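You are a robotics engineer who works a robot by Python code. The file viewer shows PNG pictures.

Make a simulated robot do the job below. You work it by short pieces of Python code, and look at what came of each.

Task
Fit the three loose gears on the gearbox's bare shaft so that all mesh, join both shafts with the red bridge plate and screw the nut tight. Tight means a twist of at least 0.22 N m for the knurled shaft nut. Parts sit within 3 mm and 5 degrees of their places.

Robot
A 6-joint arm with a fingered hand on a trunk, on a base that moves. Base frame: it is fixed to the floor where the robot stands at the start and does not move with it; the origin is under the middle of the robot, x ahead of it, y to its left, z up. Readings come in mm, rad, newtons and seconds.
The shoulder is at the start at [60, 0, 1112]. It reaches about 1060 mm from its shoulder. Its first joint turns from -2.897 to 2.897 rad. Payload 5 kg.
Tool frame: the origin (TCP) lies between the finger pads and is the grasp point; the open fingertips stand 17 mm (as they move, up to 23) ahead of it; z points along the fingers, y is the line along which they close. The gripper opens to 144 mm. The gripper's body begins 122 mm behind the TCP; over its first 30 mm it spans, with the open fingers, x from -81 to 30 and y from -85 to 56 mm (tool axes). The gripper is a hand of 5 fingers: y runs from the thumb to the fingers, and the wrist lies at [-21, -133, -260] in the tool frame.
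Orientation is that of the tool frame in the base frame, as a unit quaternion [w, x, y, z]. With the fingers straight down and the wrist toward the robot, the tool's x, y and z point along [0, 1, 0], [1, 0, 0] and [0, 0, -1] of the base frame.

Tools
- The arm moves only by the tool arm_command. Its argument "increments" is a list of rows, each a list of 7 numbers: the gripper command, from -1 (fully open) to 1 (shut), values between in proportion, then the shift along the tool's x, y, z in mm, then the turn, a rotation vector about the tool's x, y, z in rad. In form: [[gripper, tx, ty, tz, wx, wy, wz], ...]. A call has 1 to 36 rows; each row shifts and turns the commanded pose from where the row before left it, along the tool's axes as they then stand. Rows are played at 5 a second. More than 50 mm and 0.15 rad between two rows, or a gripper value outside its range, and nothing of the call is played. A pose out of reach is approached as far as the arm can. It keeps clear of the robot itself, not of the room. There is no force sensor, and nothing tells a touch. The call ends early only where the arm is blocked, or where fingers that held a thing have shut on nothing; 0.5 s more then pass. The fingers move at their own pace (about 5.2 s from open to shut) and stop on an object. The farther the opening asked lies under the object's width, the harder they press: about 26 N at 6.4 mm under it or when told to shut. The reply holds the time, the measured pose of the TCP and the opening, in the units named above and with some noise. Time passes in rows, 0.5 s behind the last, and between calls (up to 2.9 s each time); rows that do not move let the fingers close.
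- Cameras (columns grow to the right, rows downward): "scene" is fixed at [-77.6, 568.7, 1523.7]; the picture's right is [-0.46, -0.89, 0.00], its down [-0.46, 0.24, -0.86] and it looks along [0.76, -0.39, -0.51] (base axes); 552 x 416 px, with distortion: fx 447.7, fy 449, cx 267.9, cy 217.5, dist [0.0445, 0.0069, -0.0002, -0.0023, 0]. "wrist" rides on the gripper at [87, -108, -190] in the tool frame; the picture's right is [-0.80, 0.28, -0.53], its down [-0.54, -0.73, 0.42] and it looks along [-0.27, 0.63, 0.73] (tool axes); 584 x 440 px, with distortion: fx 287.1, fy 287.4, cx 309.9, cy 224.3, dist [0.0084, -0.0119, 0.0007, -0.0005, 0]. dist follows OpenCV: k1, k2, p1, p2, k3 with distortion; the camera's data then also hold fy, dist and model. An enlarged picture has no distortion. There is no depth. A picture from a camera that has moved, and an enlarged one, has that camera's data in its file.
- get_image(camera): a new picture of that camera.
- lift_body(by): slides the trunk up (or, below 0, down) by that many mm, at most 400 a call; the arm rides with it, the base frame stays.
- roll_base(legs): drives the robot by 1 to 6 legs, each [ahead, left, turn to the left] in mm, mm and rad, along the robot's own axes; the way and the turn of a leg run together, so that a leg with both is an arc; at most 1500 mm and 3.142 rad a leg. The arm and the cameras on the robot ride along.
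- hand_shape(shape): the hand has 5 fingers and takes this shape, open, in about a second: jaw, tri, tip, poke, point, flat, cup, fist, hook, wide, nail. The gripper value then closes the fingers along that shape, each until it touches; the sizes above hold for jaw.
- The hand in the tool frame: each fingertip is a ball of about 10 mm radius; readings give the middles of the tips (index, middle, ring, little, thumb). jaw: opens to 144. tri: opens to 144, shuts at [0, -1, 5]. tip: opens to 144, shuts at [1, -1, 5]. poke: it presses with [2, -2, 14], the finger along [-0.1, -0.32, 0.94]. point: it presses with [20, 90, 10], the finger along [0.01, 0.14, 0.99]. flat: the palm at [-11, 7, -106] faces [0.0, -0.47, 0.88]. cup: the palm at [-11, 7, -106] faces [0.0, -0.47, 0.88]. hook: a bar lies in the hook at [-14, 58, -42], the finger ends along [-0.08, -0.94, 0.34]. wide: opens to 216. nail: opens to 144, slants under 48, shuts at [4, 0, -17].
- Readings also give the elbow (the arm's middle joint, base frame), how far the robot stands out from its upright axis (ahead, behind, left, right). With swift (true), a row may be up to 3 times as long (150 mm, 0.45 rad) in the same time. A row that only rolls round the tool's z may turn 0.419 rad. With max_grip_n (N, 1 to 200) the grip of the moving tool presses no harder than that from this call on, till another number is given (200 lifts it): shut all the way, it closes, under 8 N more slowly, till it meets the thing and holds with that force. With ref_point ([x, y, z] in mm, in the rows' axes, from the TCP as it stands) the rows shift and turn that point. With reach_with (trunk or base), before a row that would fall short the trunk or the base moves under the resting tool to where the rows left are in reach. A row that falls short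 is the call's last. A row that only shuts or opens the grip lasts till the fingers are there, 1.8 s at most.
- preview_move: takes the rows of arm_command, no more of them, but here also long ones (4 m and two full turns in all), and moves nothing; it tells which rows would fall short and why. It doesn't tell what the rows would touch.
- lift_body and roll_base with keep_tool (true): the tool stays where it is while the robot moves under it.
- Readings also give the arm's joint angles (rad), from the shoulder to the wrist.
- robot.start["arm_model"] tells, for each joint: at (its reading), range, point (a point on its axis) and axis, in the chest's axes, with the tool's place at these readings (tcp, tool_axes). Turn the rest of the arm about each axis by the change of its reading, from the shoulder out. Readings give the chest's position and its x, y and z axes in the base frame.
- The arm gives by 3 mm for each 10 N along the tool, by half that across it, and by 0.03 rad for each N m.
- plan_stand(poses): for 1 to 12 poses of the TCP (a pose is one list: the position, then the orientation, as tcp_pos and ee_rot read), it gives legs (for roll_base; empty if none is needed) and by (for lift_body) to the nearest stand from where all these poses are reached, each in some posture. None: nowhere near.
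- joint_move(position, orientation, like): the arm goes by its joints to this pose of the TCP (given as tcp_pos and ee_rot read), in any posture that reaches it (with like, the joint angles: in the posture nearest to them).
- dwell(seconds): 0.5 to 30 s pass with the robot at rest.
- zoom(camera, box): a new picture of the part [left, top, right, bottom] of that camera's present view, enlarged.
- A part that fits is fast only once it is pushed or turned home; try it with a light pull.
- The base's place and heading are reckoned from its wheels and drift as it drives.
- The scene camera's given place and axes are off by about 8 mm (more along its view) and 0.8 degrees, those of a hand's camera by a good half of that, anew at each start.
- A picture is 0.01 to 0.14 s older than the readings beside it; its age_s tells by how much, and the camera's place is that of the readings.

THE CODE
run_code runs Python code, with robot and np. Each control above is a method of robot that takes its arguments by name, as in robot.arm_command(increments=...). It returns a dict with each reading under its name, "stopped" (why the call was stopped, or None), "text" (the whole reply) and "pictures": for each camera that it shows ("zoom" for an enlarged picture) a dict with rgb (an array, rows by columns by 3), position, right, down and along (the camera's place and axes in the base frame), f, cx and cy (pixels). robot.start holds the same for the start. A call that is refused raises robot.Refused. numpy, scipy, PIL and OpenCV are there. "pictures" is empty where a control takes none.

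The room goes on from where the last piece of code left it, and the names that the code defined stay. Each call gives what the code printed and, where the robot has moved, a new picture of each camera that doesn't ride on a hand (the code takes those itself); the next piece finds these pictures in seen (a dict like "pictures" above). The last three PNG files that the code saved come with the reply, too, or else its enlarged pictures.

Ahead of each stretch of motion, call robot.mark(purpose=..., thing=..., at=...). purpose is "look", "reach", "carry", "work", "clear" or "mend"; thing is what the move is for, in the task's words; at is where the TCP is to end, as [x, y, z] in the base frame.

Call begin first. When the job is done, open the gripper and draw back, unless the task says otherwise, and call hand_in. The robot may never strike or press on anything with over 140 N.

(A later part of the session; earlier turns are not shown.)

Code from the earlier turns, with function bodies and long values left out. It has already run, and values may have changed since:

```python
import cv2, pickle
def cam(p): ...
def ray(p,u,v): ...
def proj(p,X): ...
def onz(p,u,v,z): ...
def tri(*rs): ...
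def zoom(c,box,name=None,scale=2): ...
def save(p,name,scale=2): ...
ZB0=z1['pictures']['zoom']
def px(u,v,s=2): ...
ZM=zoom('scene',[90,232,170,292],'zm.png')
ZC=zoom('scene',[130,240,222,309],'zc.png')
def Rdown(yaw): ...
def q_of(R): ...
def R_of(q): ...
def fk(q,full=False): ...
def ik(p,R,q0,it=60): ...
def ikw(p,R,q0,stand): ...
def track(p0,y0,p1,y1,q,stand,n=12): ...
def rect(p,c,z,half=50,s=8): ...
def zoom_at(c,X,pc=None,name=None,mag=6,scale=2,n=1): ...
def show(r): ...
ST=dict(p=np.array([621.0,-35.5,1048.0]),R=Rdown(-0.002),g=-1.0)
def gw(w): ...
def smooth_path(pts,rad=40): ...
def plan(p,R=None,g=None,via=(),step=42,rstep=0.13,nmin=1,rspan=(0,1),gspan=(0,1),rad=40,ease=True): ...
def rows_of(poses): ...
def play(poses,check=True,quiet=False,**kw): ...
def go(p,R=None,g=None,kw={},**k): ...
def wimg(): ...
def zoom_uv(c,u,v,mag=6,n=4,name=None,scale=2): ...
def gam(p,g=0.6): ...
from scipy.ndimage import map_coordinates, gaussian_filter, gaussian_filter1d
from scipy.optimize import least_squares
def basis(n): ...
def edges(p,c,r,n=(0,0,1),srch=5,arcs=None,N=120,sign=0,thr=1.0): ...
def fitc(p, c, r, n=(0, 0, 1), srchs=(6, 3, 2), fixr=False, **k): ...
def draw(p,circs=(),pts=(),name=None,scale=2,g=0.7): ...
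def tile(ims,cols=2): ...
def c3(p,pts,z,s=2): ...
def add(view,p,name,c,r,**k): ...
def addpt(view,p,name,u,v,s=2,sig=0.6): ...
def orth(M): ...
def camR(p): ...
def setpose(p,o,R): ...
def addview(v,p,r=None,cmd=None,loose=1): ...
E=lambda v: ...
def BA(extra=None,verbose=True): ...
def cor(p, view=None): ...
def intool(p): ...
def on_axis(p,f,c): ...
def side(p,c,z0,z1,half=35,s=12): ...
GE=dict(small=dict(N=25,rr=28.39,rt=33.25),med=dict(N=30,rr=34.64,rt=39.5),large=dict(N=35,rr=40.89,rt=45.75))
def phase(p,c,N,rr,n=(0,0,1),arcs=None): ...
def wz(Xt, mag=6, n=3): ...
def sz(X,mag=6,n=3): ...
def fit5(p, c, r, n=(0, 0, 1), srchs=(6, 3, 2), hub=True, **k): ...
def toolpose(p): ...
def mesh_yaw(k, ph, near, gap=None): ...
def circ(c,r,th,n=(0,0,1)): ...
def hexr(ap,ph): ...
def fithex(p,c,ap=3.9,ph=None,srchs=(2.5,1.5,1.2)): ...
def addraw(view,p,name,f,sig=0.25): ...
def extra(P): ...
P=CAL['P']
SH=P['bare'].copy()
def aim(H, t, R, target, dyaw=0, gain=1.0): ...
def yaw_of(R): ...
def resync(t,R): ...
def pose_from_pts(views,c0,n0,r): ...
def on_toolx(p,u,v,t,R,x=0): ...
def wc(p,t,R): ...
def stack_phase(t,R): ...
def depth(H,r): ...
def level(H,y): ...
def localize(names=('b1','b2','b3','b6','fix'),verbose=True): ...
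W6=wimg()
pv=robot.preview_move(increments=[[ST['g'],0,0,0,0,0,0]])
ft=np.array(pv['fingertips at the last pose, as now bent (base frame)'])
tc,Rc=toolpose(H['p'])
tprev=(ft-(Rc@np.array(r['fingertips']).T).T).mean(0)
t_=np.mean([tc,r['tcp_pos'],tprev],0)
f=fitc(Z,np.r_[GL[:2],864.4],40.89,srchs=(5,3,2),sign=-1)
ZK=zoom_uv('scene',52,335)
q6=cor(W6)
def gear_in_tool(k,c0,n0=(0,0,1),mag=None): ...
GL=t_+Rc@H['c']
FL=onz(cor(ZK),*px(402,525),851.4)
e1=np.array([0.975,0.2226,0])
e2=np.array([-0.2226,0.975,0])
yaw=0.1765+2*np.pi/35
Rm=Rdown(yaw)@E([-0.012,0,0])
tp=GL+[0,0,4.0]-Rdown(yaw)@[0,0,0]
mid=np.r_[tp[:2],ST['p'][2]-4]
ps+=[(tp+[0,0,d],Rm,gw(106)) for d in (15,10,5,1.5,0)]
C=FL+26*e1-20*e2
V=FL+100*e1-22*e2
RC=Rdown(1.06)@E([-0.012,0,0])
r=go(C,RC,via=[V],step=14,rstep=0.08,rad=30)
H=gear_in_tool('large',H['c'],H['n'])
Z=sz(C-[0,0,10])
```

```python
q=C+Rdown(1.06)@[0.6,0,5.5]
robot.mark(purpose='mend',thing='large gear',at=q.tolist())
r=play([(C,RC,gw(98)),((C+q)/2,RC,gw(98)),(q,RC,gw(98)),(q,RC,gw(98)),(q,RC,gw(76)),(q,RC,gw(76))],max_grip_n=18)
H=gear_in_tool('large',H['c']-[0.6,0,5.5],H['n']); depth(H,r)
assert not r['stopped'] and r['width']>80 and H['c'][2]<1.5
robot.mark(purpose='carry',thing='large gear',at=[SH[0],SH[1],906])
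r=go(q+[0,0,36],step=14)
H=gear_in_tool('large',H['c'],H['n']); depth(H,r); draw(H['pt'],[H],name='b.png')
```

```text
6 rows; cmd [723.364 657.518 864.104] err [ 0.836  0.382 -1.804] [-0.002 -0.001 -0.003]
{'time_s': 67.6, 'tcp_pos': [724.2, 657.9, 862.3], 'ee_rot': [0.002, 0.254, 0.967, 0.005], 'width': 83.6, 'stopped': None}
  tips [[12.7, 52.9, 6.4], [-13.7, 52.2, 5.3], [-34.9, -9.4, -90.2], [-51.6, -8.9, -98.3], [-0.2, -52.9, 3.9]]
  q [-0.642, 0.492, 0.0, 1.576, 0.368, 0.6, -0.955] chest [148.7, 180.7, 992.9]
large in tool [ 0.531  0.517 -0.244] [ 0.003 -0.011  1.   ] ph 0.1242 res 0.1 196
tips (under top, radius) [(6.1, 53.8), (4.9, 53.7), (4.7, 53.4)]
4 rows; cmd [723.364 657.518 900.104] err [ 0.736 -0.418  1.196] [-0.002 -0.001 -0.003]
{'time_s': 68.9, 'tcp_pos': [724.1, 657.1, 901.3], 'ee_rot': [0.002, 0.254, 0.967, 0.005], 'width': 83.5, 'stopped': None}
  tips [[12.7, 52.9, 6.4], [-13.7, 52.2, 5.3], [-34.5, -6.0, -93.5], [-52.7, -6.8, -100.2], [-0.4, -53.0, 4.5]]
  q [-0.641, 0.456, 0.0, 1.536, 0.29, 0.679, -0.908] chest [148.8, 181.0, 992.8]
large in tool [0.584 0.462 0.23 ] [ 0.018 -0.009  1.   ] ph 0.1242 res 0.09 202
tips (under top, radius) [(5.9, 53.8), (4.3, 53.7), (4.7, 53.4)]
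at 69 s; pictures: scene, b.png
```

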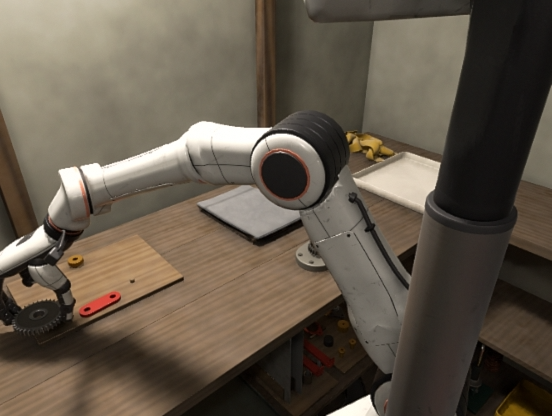

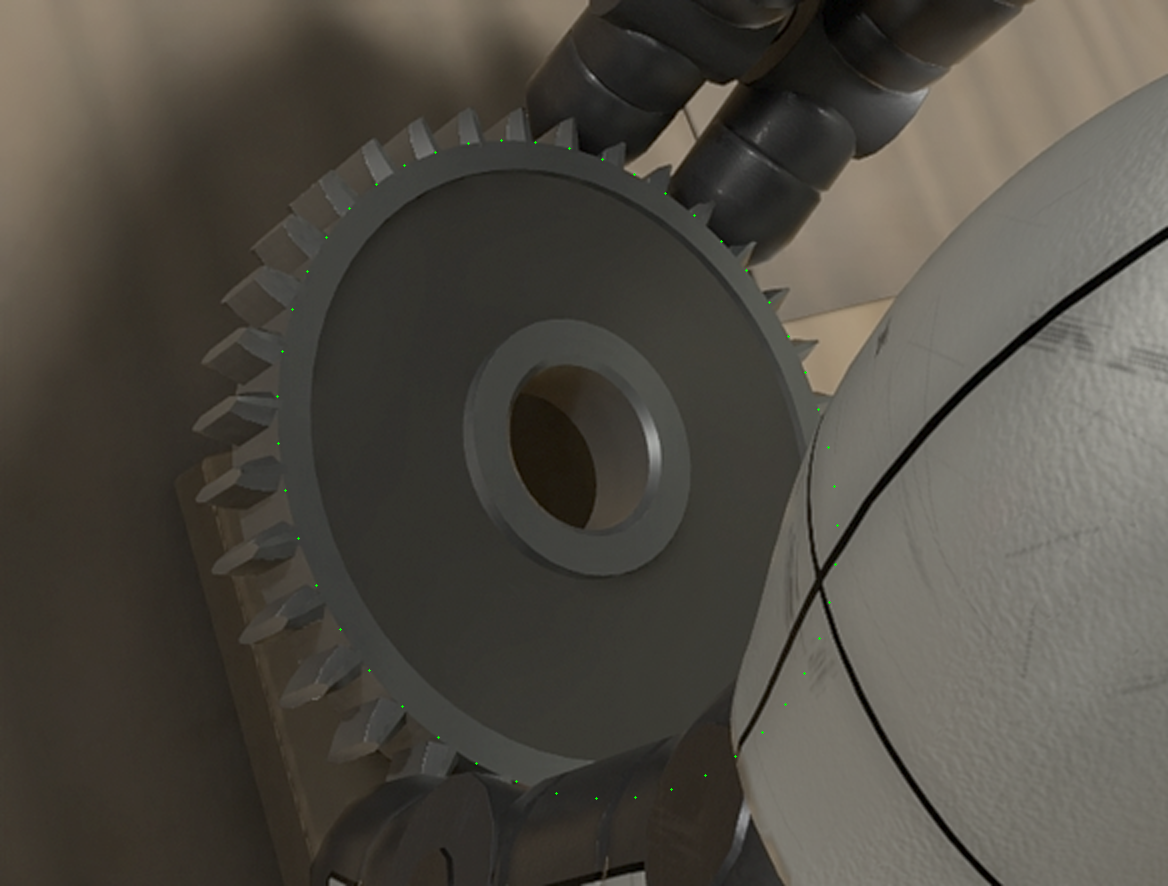

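```python
OFFP=np.array([0,0,-0.5]); OFFR=np.array([-0.001,0.003,-0.002])
y=mesh_yaw('large',H['ph'],0.18); R=level(H,y); print(y)
tt=np.r_[SH[:2],925]-R@H['c']-OFFP
ps=plan(tt+[0,0,22],E(-OFFR)@R,via=[[722,640,972],tt+[0,0,48]],step=44,rspan=(0.05,0.88),rad=22)
ps[-2]=(tt+[0,0,30],*ps[-1][1:]); ps[-1]=(tt+[0,0,17],*ps[-1][1:]); ps+=[(tt+[0,0,7],*ps[-1][1:]),(tt,*ps[-1][1:])]
print((np.array([p[0] for p in ps])-tt).round(0)[-7:])
r=play(ps)
t_,R_=localize(('b1','b2','b3','b6','fix','bare')); H=gear_in_tool('large',H['c'],H['n']); depth(H,r)
p2,R2=aim(H,t_,R_,[SH[0],SH[1],906],mesh_yaw('large',H['ph'],yaw_of(R_))-yaw_of(R_)); print(stack_phase(t_,R_))
draw(H['pt'],[H],name='b.png'); Z=sz(SH-[0,0,20]); draw(Z,[dict(c=t_+R_@H['c'],r=40.89)],name='c.png')
```

```text
0.2302094321225923
[[ 3. 97. 48.]
 [ 1. 54. 48.]
 [ 0. 13. 47.]
 [ 0.  0. 30.]
 [ 0.  0. 17.]
 [ 0.  0.  7.]
 [ 0.  0.  0.]]
22 rows; cmd [703.81  -26.647 925.736] err [ 0.29  -0.653 -1.736] [ 0.003  0.005 -0.001]
{'time_s': 74.2, 'tcp_pos': [704.1, -27.3, 924.0], 'ee_rot': [0.008, 0.621, 0.784, -0.001], 'width': 82.8, 'stopped': None}
  tips [[11.7, 53.4, 5.7], [-11.3, 52.1, 4.8], [-34.5, -6.0, -93.5], [-52.7, -6.8, -100.2], [0.3, -52.1, 3.5]]
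  q [0.606, 0.077, 0.0, 1.981, 0.496, 0.862, -1.531] chest [149.8, 179.4, 991.7]
localize ['b1', 'b2', 'b3', 'b6', 'fix', 'bare'] d [-0.603  0.712 -0.182] maxres 1.79 tool-cmd [ 0.188 -0.293 -1.767] [0.003 0.005 0.002]
large in tool [1.058 0.647 0.061] [ 0.007 -0.015  1.   ] ph 0.1257 res 0.08 214
tips (under top, radius) [(4.9, 53.9), (3.9, 53.0), (4.2, 52.7)]
part at [  0.252   0.215 923.899] up [0.005 0.007 1.   ] dyaw -0.0029
[ 0.009 -0.019 -0.024]
at 74 s; pictures: scene, b.png, c.png
```

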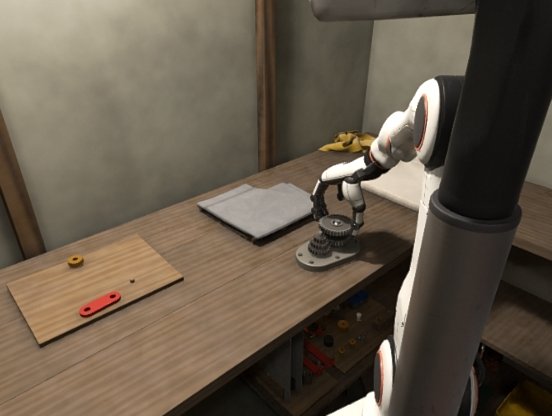

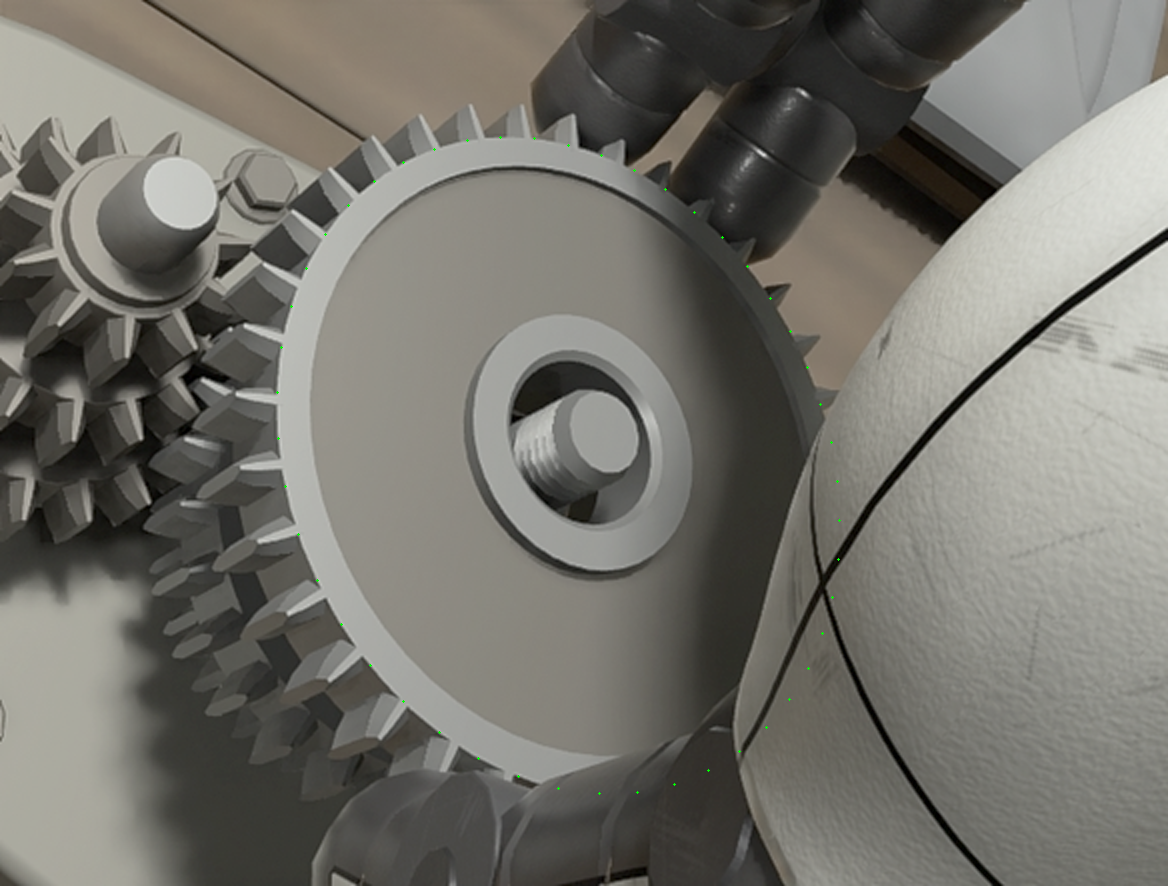

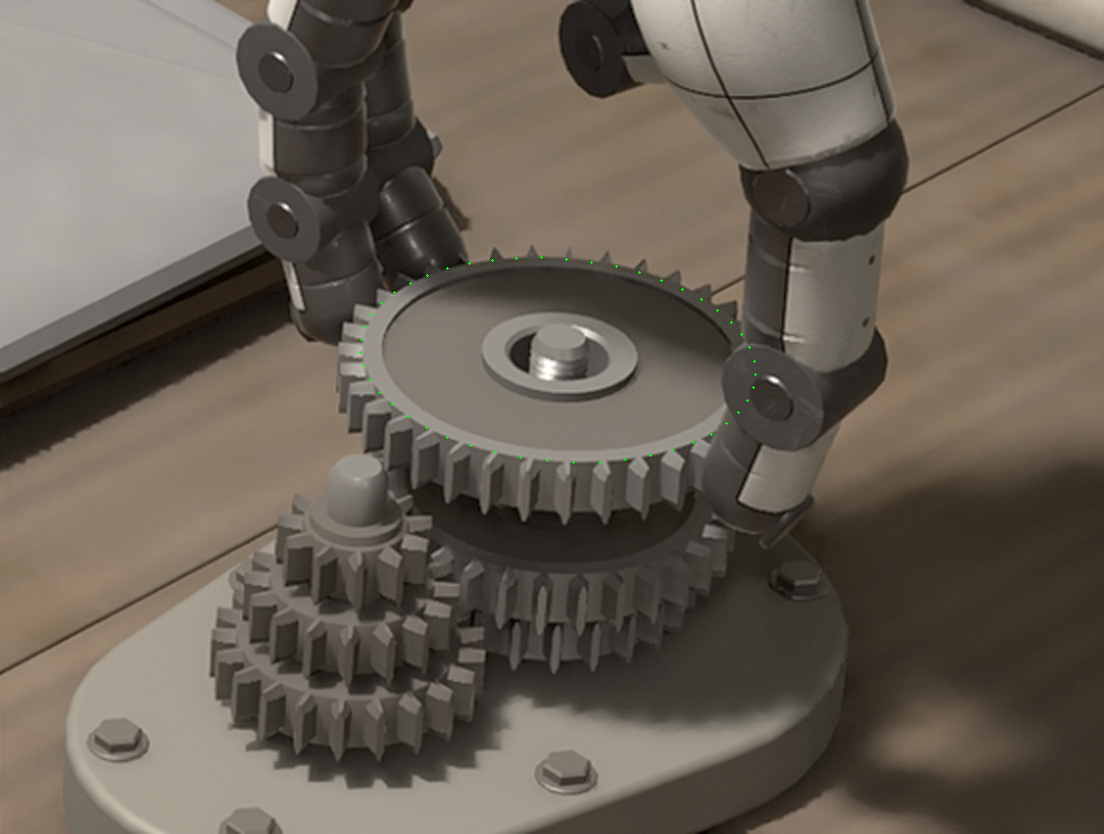

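```python
p2,R2=aim(H,t_,R_,[SH[0],SH[1],905.2],0.0,gain=0.8)
r=go(p2,R2,step=4,rspan=(0,0.2))
t_,R_=localize(('b1','b2','b3','fix','bare')); H=gear_in_tool('large',H['c'],H['n']); aim(H,t_,R_,SH)
draw(H['pt'],[H],name='b.png'); Z=sz(SH-[0,0,30]); draw(Z,[dict(c=np.r_[SH[:2],906],r=40.89)],name='c.png')
# the plate, from the scene camera
ZP=sz([752,548,857],n=6); fs=[]
for c0 in ([744,575.8,859.4],[761.6,520.9,859.4]):
    f=fitc(ZP,c0,7,srchs=(5,3,2)); fs.append(f); print(f['c'],f['r'],f['res'])
print(np.linalg.norm(fs[0]['c']-fs[1]['c']))
im=rect(ZP,(fs[0]['c']+fs[1]['c'])/2,859.4,half=50,s=10); save(im,'a.png',1)
```

```text
part at [  0.252   0.215 923.899] up [0.005 0.007 1.   ] dyaw 0.0
8 rows; cmd [703.558 -26.862 907.029] err [ 1.442 -0.938 -0.829] [0.001 0.001 0.   ]
{'time_s': 75.9, 'tcp_pos': [705.0, -27.8, 906.2], 'ee_rot': [0.01, 0.62, 0.784, 0.003], 'width': 82.9, 'stopped': None}
  tips [[11.7, 53.4, 5.7], [-11.3, 52.1, 4.8], [-34.5, -6.0, -93.5], [-52.7, -6.8, -100.2], [0.8, -51.8, 4.1]]
  q [0.609, 0.094, 0.0, 2.012, 0.562, 0.822, -1.585] chest [149.7, 179.3, 991.8]
localize ['b1', 'b2', 'b3', 'fix', 'bare'] d [ 0.71  -0.038 -0.73 ] maxres 2.5 tool-cmd [ 0.405  0.491 -0.901] [ 0.001 -0.001  0.003]
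large in tool [ 0.803  0.426 -0.153] [ 0.015 -0.016  1.   ] ph 0.1212 res 0.08 201
part at [  0.057   0.486 906.278] up [-0.002 -0.002  1.   ] dyaw 0
[744.185 575.842 859.4  ] 6.557624330399708 0.10926763820210046
[761.568 520.999 859.4  ] 6.550458767866543 0.11063685225988609
57.53245561641865
at 76 s; pictures: scene, b.png, c.png, a.png
```

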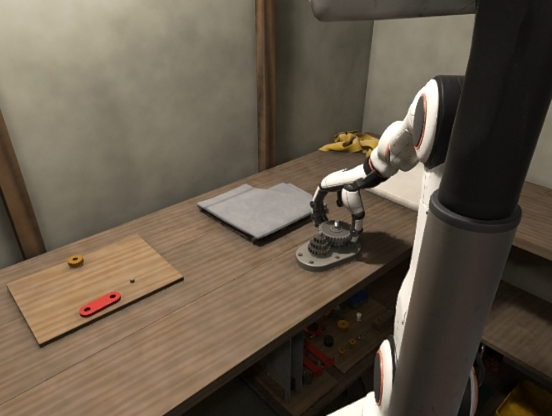

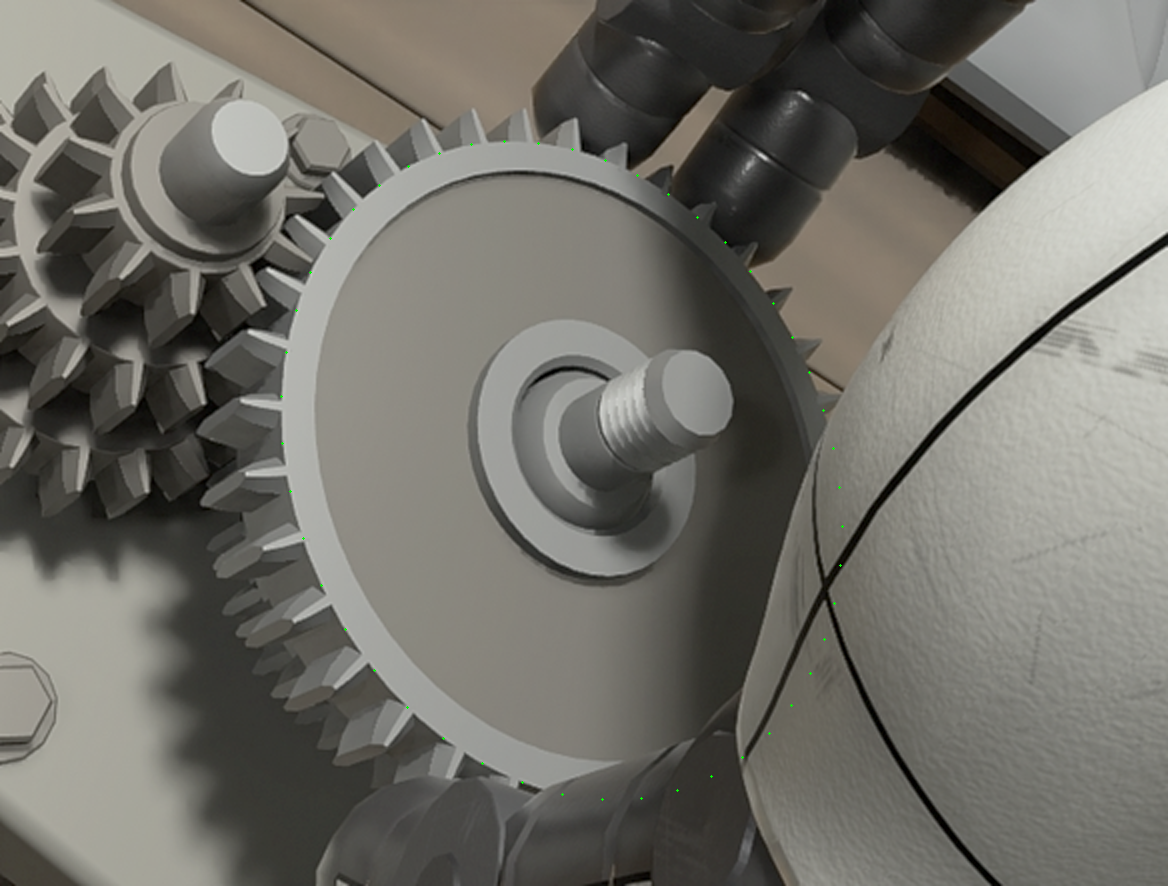

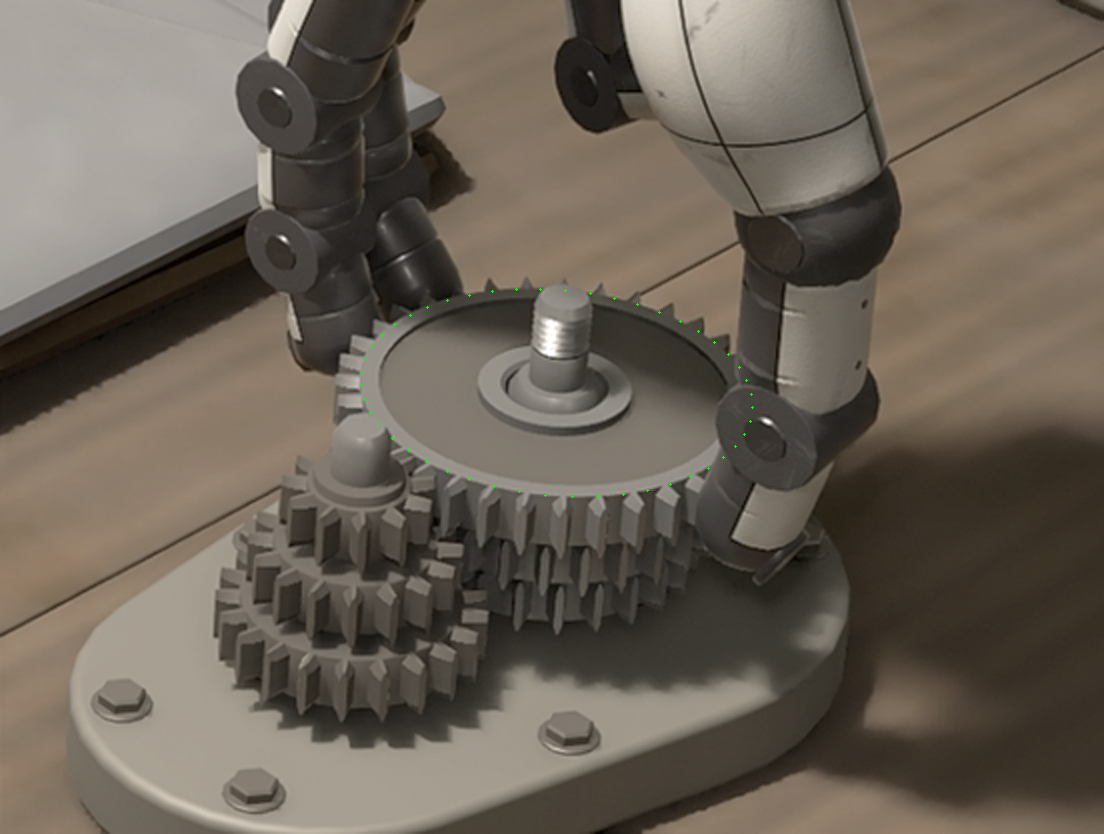

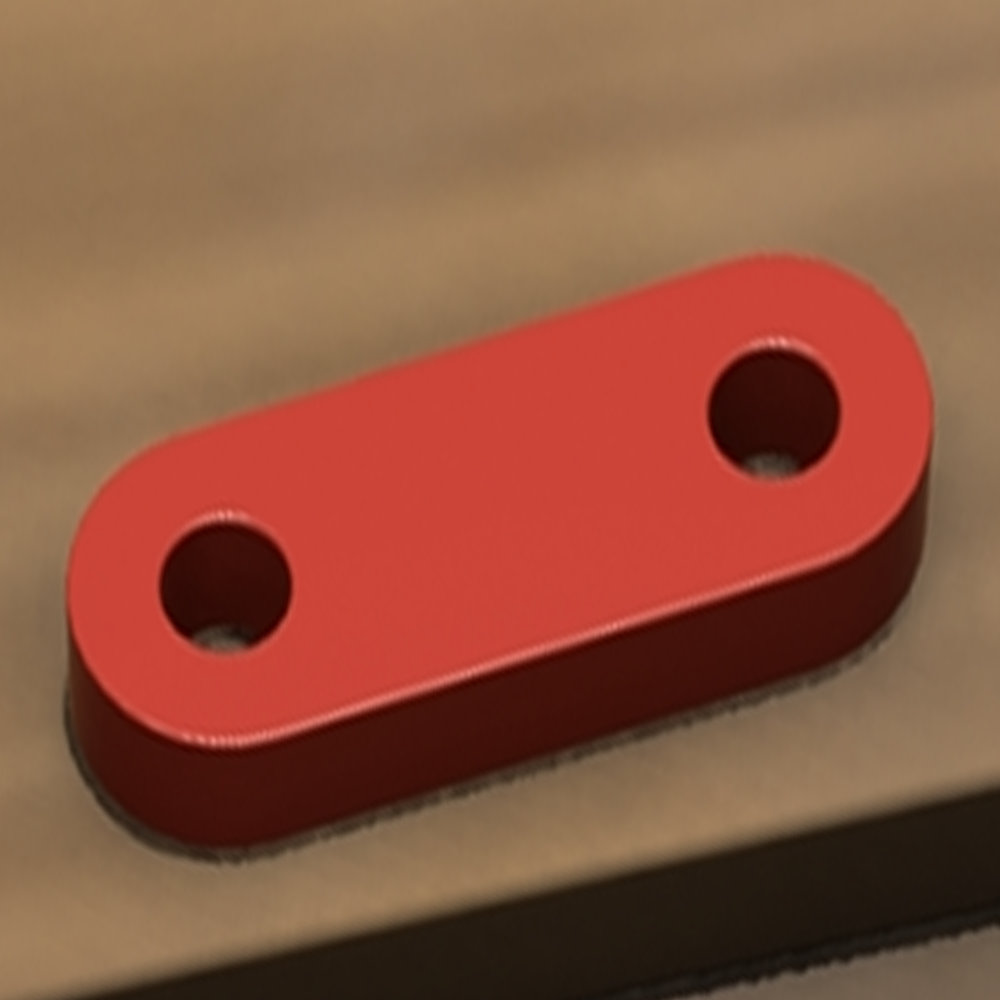

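```python
HO=[fs[0]['c'].copy(),fs[1]['c'].copy()]; PC=(HO[0]+HO[1])/2+[0.3,0,0]; ypl=np.arctan2(*(HO[0]-HO[1])[1::-1])-np.pi/2; print(PC,ypl)
p0=ST['p'].copy(); Rk=ST['R']
robot.mark(purpose='clear',thing='large gear',at=[p0[0]+2,p0[1]+25,970])
ST['g']=gw(104)
ps=[(p0,Rk,gw(104))]+plan(np.array([p0[0]+2,p0[1]+25,970]),Rdown(0.25),gw(125),via=[[p0[0],p0[1],968]],step=35,rad=15)
r=play(ps); assert not r['stopped']
r=robot.hand_shape(shape='nail'); show(r); ST['g']=-1.0
Z=sz(SH-[0,0,30]); f=fitc(Z,np.r_[SH[:2],906.9],16.02,srchs=(4,2,1.5),sign=-1,arcs=[(50,230)]); hub=on_axis(Z,f,SH); print('hub',hub); save(gam(Z),'a.png')
assert abs(hub[0]-907)<1
robot.mark(purpose='reach',thing='red bridge plate',at=[PC[0],PC[1],860])
r=go([PC[0],PC[1]-3,890],Rdown(ypl),gw(42),via=[[PC[0]-2,PC[1]-20,935]],gspan=(0,0.01),step=40); print(r['text'])
Z=sz(PC+[0,0,20]); save(gam(Z),'c.png'); p=wz([0,0,10],3); save(gam(p),'b.png')
```

```text
[753.177 548.421 859.4  ] 0.30692787526813925
5 rows; cmd [705.558  -1.862 970.   ] err [ 0.842 -0.338 -0.9  ] [-0.006  0.002  0.001]
{'time_s': 78.1, 'tcp_pos': [706.4, -2.2, 969.1], 'ee_rot': [0.001, 0.613, 0.79, -0.003], 'width': 125.6, 'stopped': None}
  tips [[14.0, 73.2, 5.9], [-12.1, 73.6, 5.5], [-35.0, -10.3, -77.2], [-51.1, -11.5, -88.0], [0.1, -73.6, 3.9]]
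  q [0.557, 0.016, 0.0, 1.932, 0.377, 0.958, -1.417] chest [149.6, 179.6, 991.7]
{'time_s': 79.0, 'tcp_pos': [704.6, -2.1, 969.2], 'ee_rot': [0.0, 0.614, 0.79, -0.001], 'width': 139.3, 'stopped': None}
  tips [[1.5, 78.4, 5.0], [-13.0, -4.6, -64.5], [-35.0, -10.3, -77.2], [-51.1, -11.5, -88.0], [0.5, -83.7, 3.5]]
  q [0.56, 0.017, 0.0, 1.93, 0.38, 0.96, -1.421] chest [149.5, 179.5, 991.8]
hub (np.float64(906.96), np.float64(15.98), 0.32)
17 rows; cmd [753.177 545.421 890.   ] err [-0.277 -0.921 -2.   ] [-0.001  0.006 -0.002]
{'time_s': 83.4, 'tcp_pos': [752.9, 544.5, 888.0], 'ee_rot': [-0.002, 0.591, 0.806, -0.002], 'width': 41.3, 'stopped': None}
  tips [[1.0, 31.4, -17.4], [-12.6, -5.3, -67.3], [-34.8, -9.7, -79.4], [-52.4, -10.7, -87.7], [2.4, -32.5, -18.4]]
  q [-0.621, 0.309, 0.0, 1.772, -0.548, 0.553, 0.48] chest [147.4, 181.4, 991.3]
time_s: 83.4
tcp_pos: [752.9, 544.5, 888.0]
ee_rot: [-0.002, 0.591, 0.806, -0.002]
width: 41.3
shape: nail
fingertips: [[1.0, 31.4, -17.4], [-12.6, -5.3, -67.3], [-34.8, -9.7, -79.4], [-52.4, -10.7, -87.7], [2.4, -32.5, -18.4]]
joint angles: [-0.621, 0.309, 0.0, 1.772, -0.548, 0.553, 0.48]
elbow: [327.4, 263.5, 1316.8]
joints allow a turn about the tool's z of: [2.094, 0.0]
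trunk travel left (down, up): [-401.0, 189.0]
robot x, y, heading: [150.1, 178.9, -0.003]
stands out: [690.0, 319.0, 429.0, 319.0]
chest position: [147.4, 181.4, 991.3]
chest axes: [[1.0, -0.002, -0.0009], [0.002, 1.0, -0.0013], [0.0009, 0.0013, 1.0]]
at 83 s; pictures: scene, a.png, c.png, b.png
```

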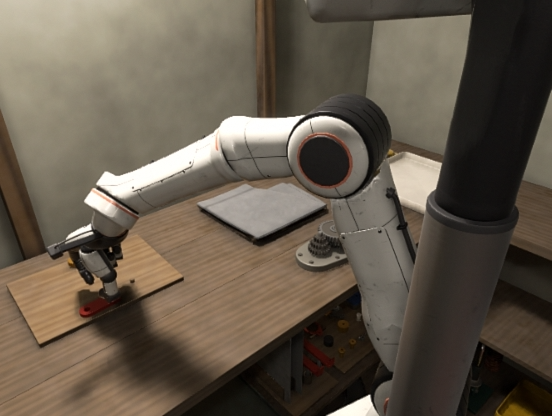

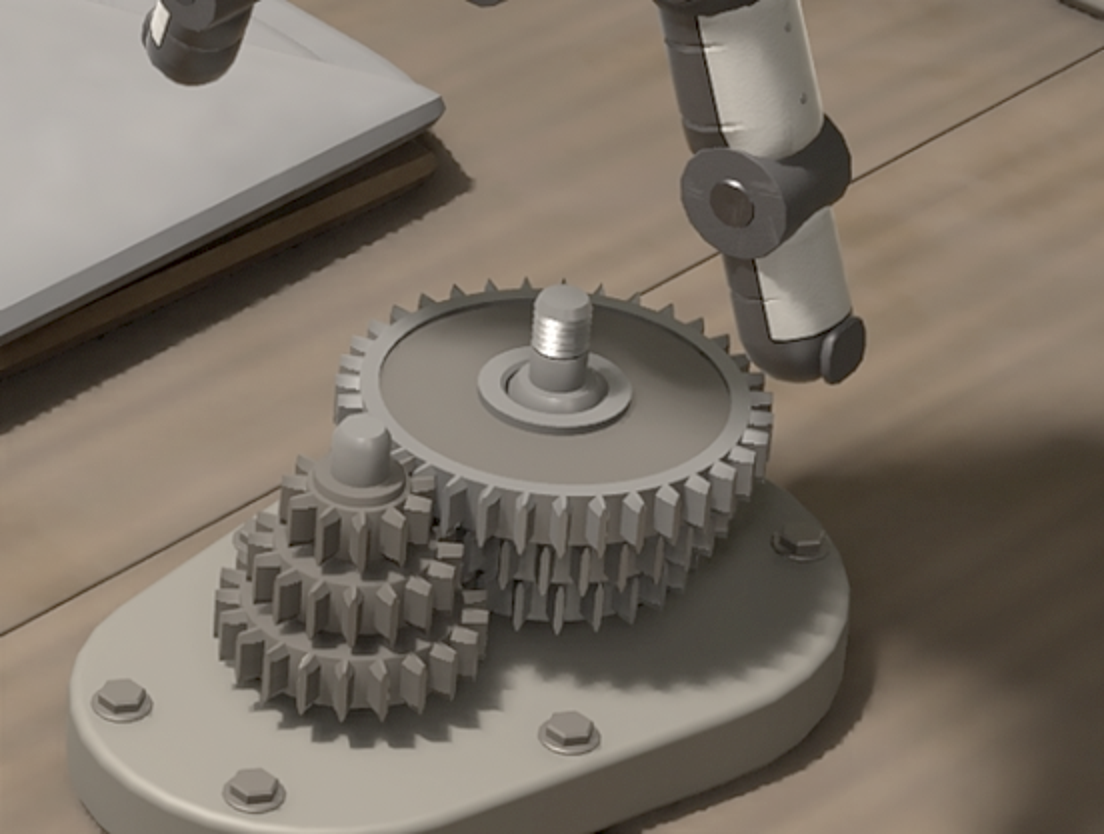

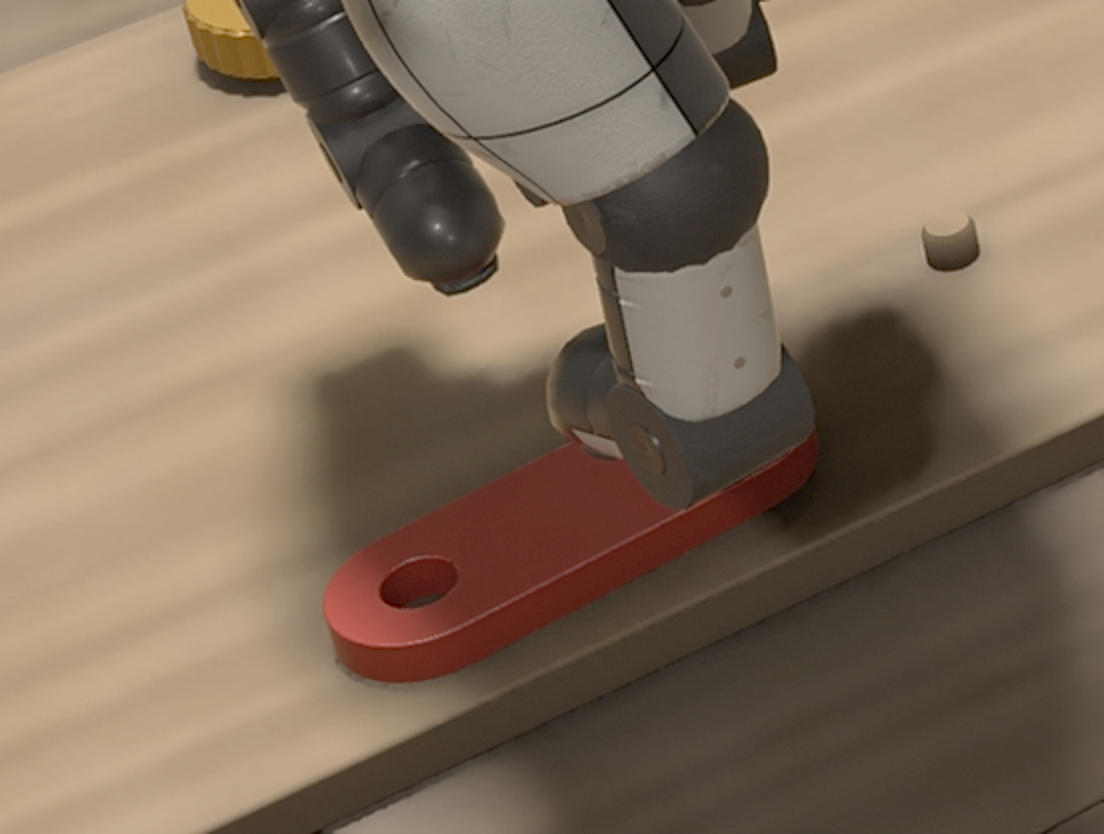

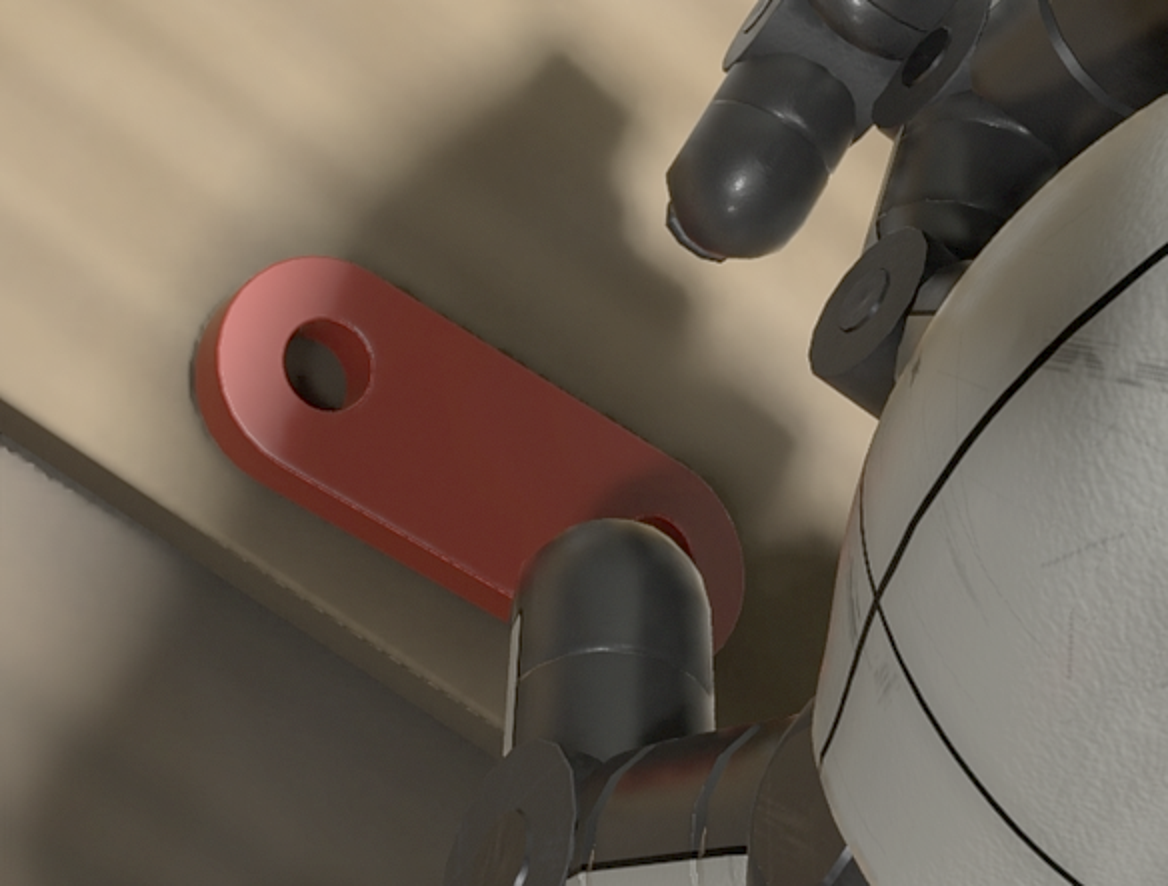

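```python
def plate_curves(dl=28.75,rh=6.55,ro=15.4):
    th=np.linspace(0,2*np.pi,60,endpoint=False); C_=[];N_=[]
    for s in (1,-1):
        d=np.c_[np.cos(th),np.sin(th),0*th]; C_.append(d*rh+[s*dl,0,0]); N_.append(-d)
        a=np.linspace(-np.pi/2,np.pi/2,40); d=np.c_[s*np.cos(a),np.sin(a),0*a]; C_.append(d*ro+[s*dl,0,0]); N_.append(d)
        x=np.linspace(-dl,dl,40); C_.append(np.c_[x,0*x+s*ro,0*x]); N_.append(np.c_[0*x,0*x+s,0*x])
    return np.vstack(C_),np.vstack(N_)
def red(p):
    if '_red' not in p:
        a=p['rgb'].astype(float)+3; p['_red']=gaussian_filter((a[...,0]-a[...,1])/(a[...,0]+a[...,1]),0.6)
    return p['_red']
def plate_sil(p,c,R,T=8.0,bev=0.2):
    # silhouette points (top or bottom edge) of the plate; R columns: long axis, width axis, up
    C_,N_=plate_curves(); X=c+C_@R.T; Nn=N_@R.T
    front=np.sum(Nn*(p['position']-X),1)>0
    L=C_.copy(); L[:,2]=np.where(front,-T+bev,-bev); L-=N_*0.1
    return L,N_
def fit_plate(views,c,R,srchs=(12,8,5,3,2),prior=None):
    c=np.array(c,float)
    for s in srchs:
        D=[]
        for p in views:
            L,N_=plate_sil(p,c,R); X=c+L@R.T; uv=proj(p,X); tg=proj(p,X+0.01*np.cross([0,0,1.],N_)@R.T)-uv; tg/=np.linalg.norm(tg,axis=1)[:,None]
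            nn=np.c_[tg[:,1],-tg[:,0]]; nn*=np.sign(np.sum(nn*(proj(p,X+0.01*N_@R.T)-uv),1))[:,None]
            ss=np.arange(-s-2,s+2.01,0.25); pts=uv[:,None]+ss[None,:,None]*nn[:,None]
            pr=map_coordinates(red(p),[pts[...,1],pts[...,0]],order=1,mode='nearest'); d=-gaussian_filter1d(pr,2,axis=1,order=1)*4
            d[:,:8]=-1; d[:,-8:]=-1; i=d.argmax(1); k=np.arange(len(i))
            ok=(d[k,i]>0.03)&(i>8)&(i<len(ss)-9)&(pr[k,np.clip(i-7,0,None)]>0.27)&(pr[k,np.clip(i+7,0,len(ss)-1)]<0.25)
            D.append((p,L[ok],(uv+ss[i][:,None]*nn)[ok],nn[ok]))
        def f(x):
            R2=E(x[3:])@R; out=[np.sum((proj(p,c+x[:3]+L@R2.T)-e)*nn,1) for p,L,e,nn in D]
            if prior is not None: out.append((R2[:,2]-prior)*3000)
            else: out.append(x[3:]*20)
            return np.concatenate(out)
        o=least_squares(f,np.zeros(6),loss='cauchy',f_scale=0.15*s,x_scale=[1,1,1,.02,.02,.02]); c=c+o.x[:3]; R=E(o.x[3:])@R
    return dict(c=c,R=R,res=np.median(np.abs(o.fun)),N=[len(d[1]) for d in D])
def draw_plate(p,F,name=None,scale=2):
    im=draw(p,scale=scale); L,_=plate_sil(p,F['c'],F['R'])
    for u,v in (proj(p,F['c']+L[::2]@F['R'].T)+0.5)*scale-0.5: cv2.circle(im,(int(round(u)),int(round(v))),1,(0,255,0),-1)
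    if name: save(im,name,1)
    return im
Fs=fit_plate([ZP],PC,E([0,0,ypl+np.pi/2]),srchs=(4,3,2),prior=np.array([0,0,1.])); print('scene',Fs['c'],Fs['res'],Fs['N'])
tc,Rc=toolpose(p); print(tc)
pt=intool(p); Ft=fit_plate([pt],Rc.T@(PC-tc),Rc.T@E([0,0,ypl+np.pi/2]),prior=Rc.T@[0,0,1.]); print('tool',Ft['c'],Ft['R'][:,0],Ft['res'],Ft['N']); draw_plate(pt,Ft,'a.png')
t_=PC-[0.3,0,0]-Rc@Ft['c']; print('tool at',t_)
pw=wc(p,t_,Rc)
for a,b in (((443,294),(667,225)),((497,268),(722,262))):
    X,e=tri(ray(Z,*px(*a)),ray(pw,*px(*b))); print(Rc.T@(X-t_),e)
for u,v in ((0,400),(500,715)): print('board edge',Rc.T@(onz(pw,*px(u,v),851.4)-t_))
```

```text
scene [732.314 549.06  875.59 ] 0.813605863267737 [174]
[752.591 544.16  889.167]
tool [ 5.042 -1.419 25.341] [ 1.    -0.006  0.002] 0.5274671868308618 [99]
tool at [755.91  544.032 884.721]
[  9.422  21.629 -12.312] [0.42963085097286613, 0.4296308509729357]
[ -0.537  21.941 -11.976] [0.0609719372553015, 0.06097193725546025]
board edge [ 67.421 -24.573  33.618]
board edge [-11.82  -29.168  33.469]
at 83 s; pictures: a.png
```

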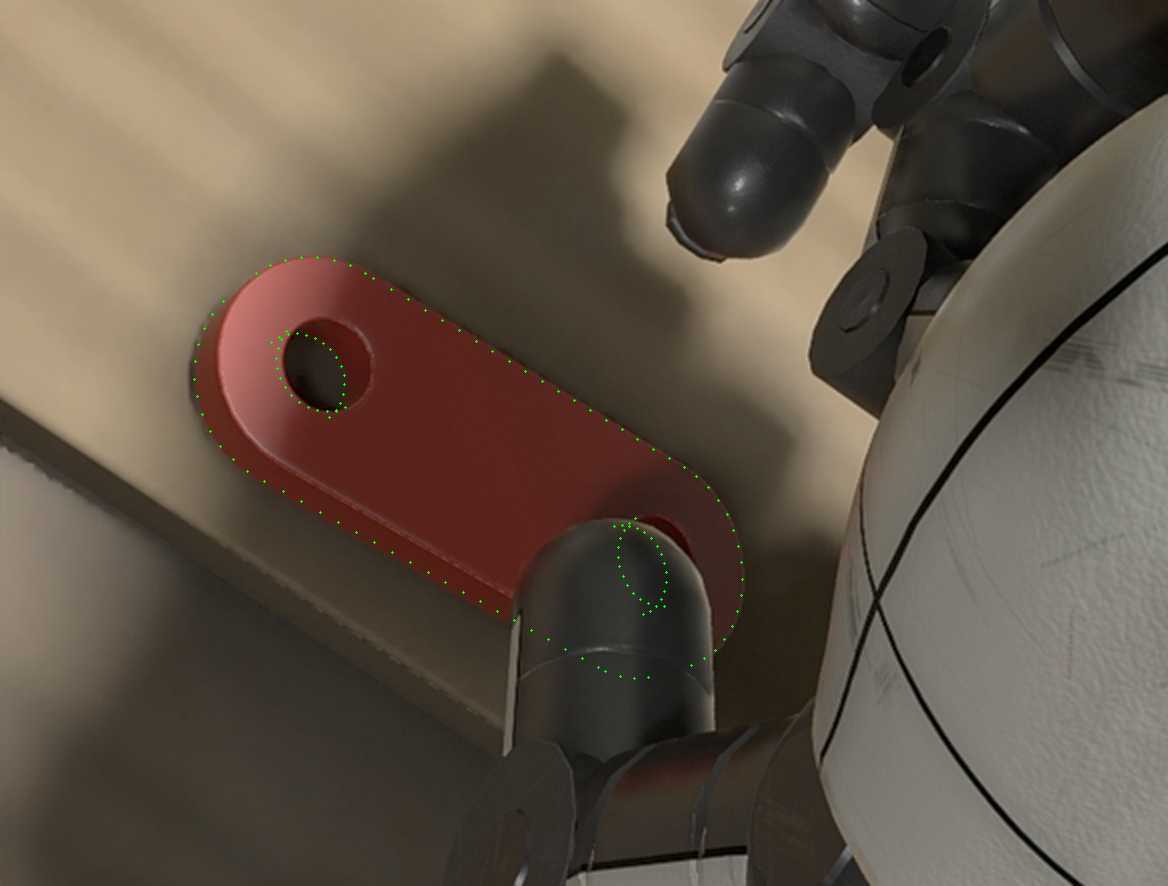

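```python
def plate_sil(p,c,R,T=8.0,bev=0.6):
    C_,N_=plate_curves(28.75,6.5,16.0); X=c+C_@R.T; Nn=N_@R.T
    V=(p['position']-X)@R; vn=np.sum(V*N_,1); vz=V[:,2]; front=vn>0
    m=np.hypot(vn,vz); nh=vz/m; nz=-vn/m       # outward normal of the rounded edge at the silhouette
    L=C_-N_*bev+N_*(bev*nh)[:,None]; L[:,2]=np.where(front,-T+bev,-bev)+bev*nz
    return L,N_
def fit_plate(views,c,R,srchs=(12,8,5,3,2,1.5),prior=None):
    c=np.array(c,float)
    for s in srchs:
        D=[]
        for p in views:
            L,N_=plate_sil(p,c,R); X=c+L@R.T; uv=proj(p,X); tg=proj(p,X+0.01*np.cross([0,0,1.],N_)@R.T)-uv; tg/=np.linalg.norm(tg,axis=1)[:,None]
            nn=np.c_[tg[:,1],-tg[:,0]]; nn*=np.sign(np.sum(nn*(proj(p,X+0.01*N_@R.T)-uv),1))[:,None]
            ss=np.arange(-s-3,s+3.01,0.25); pts=uv[:,None]+ss[None,:,None]*nn[:,None]
            sm=lambda a: map_coordinates(a,[pts[...,1],pts[...,0]],order=1,mode='nearest')
            pr=sm(red(p)); d=-gaussian_filter1d(pr,2,axis=1,order=1)*4; thr=0.03
            if s<=2:
                lum=gaussian_filter(p['rgb']@np.array([.299,.587,.114]),0.6); d=np.abs(gaussian_filter1d(sm(lum),2,axis=1,order=1))*4; thr=2.5
            d[:,:12]=-1; d[:,-12:]=-1; i=d.argmax(1); k=np.arange(len(i))
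            ok=(d[k,i]>thr)&(i>12)&(i<len(ss)-13)&(pr[k,np.clip(i-11,0,None)]>0.27)&(pr[k,np.clip(i+11,0,len(ss)-1)]<0.25)
            D.append((p,L[ok],(uv+ss[i][:,None]*nn)[ok],nn[ok]))
        def f(x):
            R2=E(x[3:])@R; out=[np.sum((proj(p,c+x[:3]+L@R2.T)-e)*nn,1) for p,L,e,nn in D]
            if prior is not None: out+=[(R2[:,2]-prior)*300]*30
            else: out.append(x[3:]*20)
            return np.concatenate(out)
        o=least_squares(f,np.zeros(6),loss='cauchy',f_scale=0.15*s,x_scale=[1,1,1,.02,.02,.02]); c=c+o.x[:3]; R=E(o.x[3:])@R
    return dict(c=c,R=R,res=np.median(np.abs(o.fun[:sum(len(d[1]) for d in D)])),N=[len(d[1]) for d in D])
Fs=fit_plate([ZP],PC,E([0,0,ypl+np.pi/2]),srchs=(4,3,2,1.5),prior=np.array([0,0,1.])); print('scene',Fs['c'],Fs['res'],Fs['N'])
Ft=fit_plate([pt],Rc.T@(PC-tc),Rc.T@E([0,0,ypl+np.pi/2]),prior=Rc.T@[0,0,1.]); print('tool',Ft['c'],Ft['R'][:,0],Ft['res'],Ft['N']); draw_plate(pt,Ft,'a.png')
t_=PC+[-0.3,0,0.3]-Rc@Ft['c']; print('tool at',t_)
pw=wc(p,t_,Rc)
for a,b in (((443,294),(667,225)),((497,268),(722,262))):
    X,e=tri(ray(Z,*px(*a)),ray(pw,*px(*b))); print(Rc.T@(X-t_),e)
for u,v in ((0,400),(500,715)): print('board edge',Rc.T@(onz(pw,*px(u,v),851.6)-t_))
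```

```text
scene [750.197 548.524 861.645] 0.10986789711451014 [104]
tool [ 3.826 -0.164 27.616] [ 1.    -0.003  0.002] 0.2037310795961525 [97]
tool at [754.361 544.813 887.306]
[ 7.682 24.558 -8.467] [0.4136511136248257, 0.413651113624751]
[-2.309 24.699 -8.305] [0.1263014645883123, 0.12630146458857397]
board edge [ 67.219 -23.652  35.997]
board edge [-12.888 -28.297  35.846]
at 83 s; pictures: a.png
```

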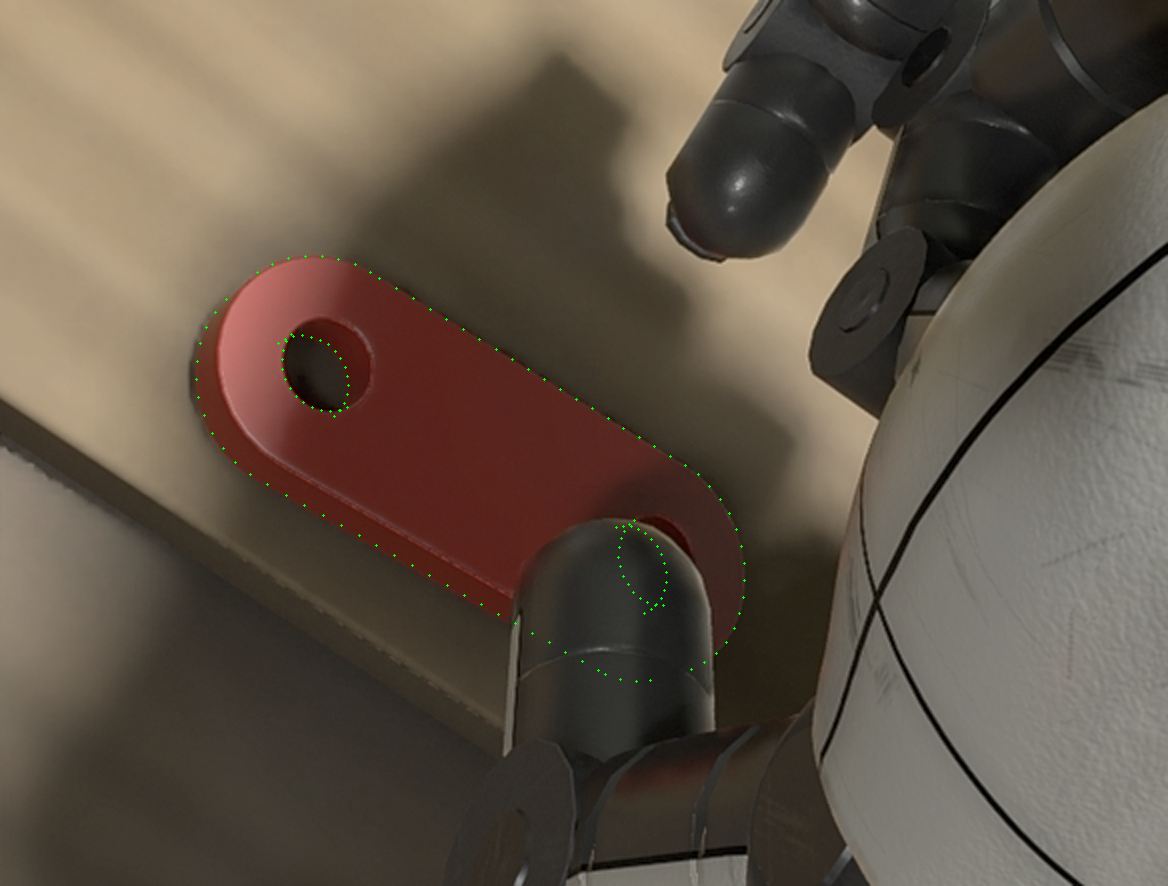

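```python
t_=np.array([753.4,544.6,888.4]); pw=wc(p,t_,Rc)
pn=wz([1,28,-12],6,4); pnw=wc(pn,t_,Rc); Zn=sz(t_+Rc@[0,0,-15],n=6)
def ball(p,X,rad): 
    n=X-p['position']; n/=np.linalg.norm(n); return dict(c=X,r=rad,n=n)
Xi=t_+Rc@r['fingertips'][0]; Xt=t_+Rc@r['fingertips'][4]
draw(pnw,[ball(pnw,Xi,10)],name='a.png',g=0.5)
im=draw(Zn,[ball(Zn,Xi,10),ball(Zn,Xt,11)],scale=5,g=0.5); save(im[550:1650,700:2100],'b.png',1)
```

```text
at 83 s; pictures: a.png, b.png
```

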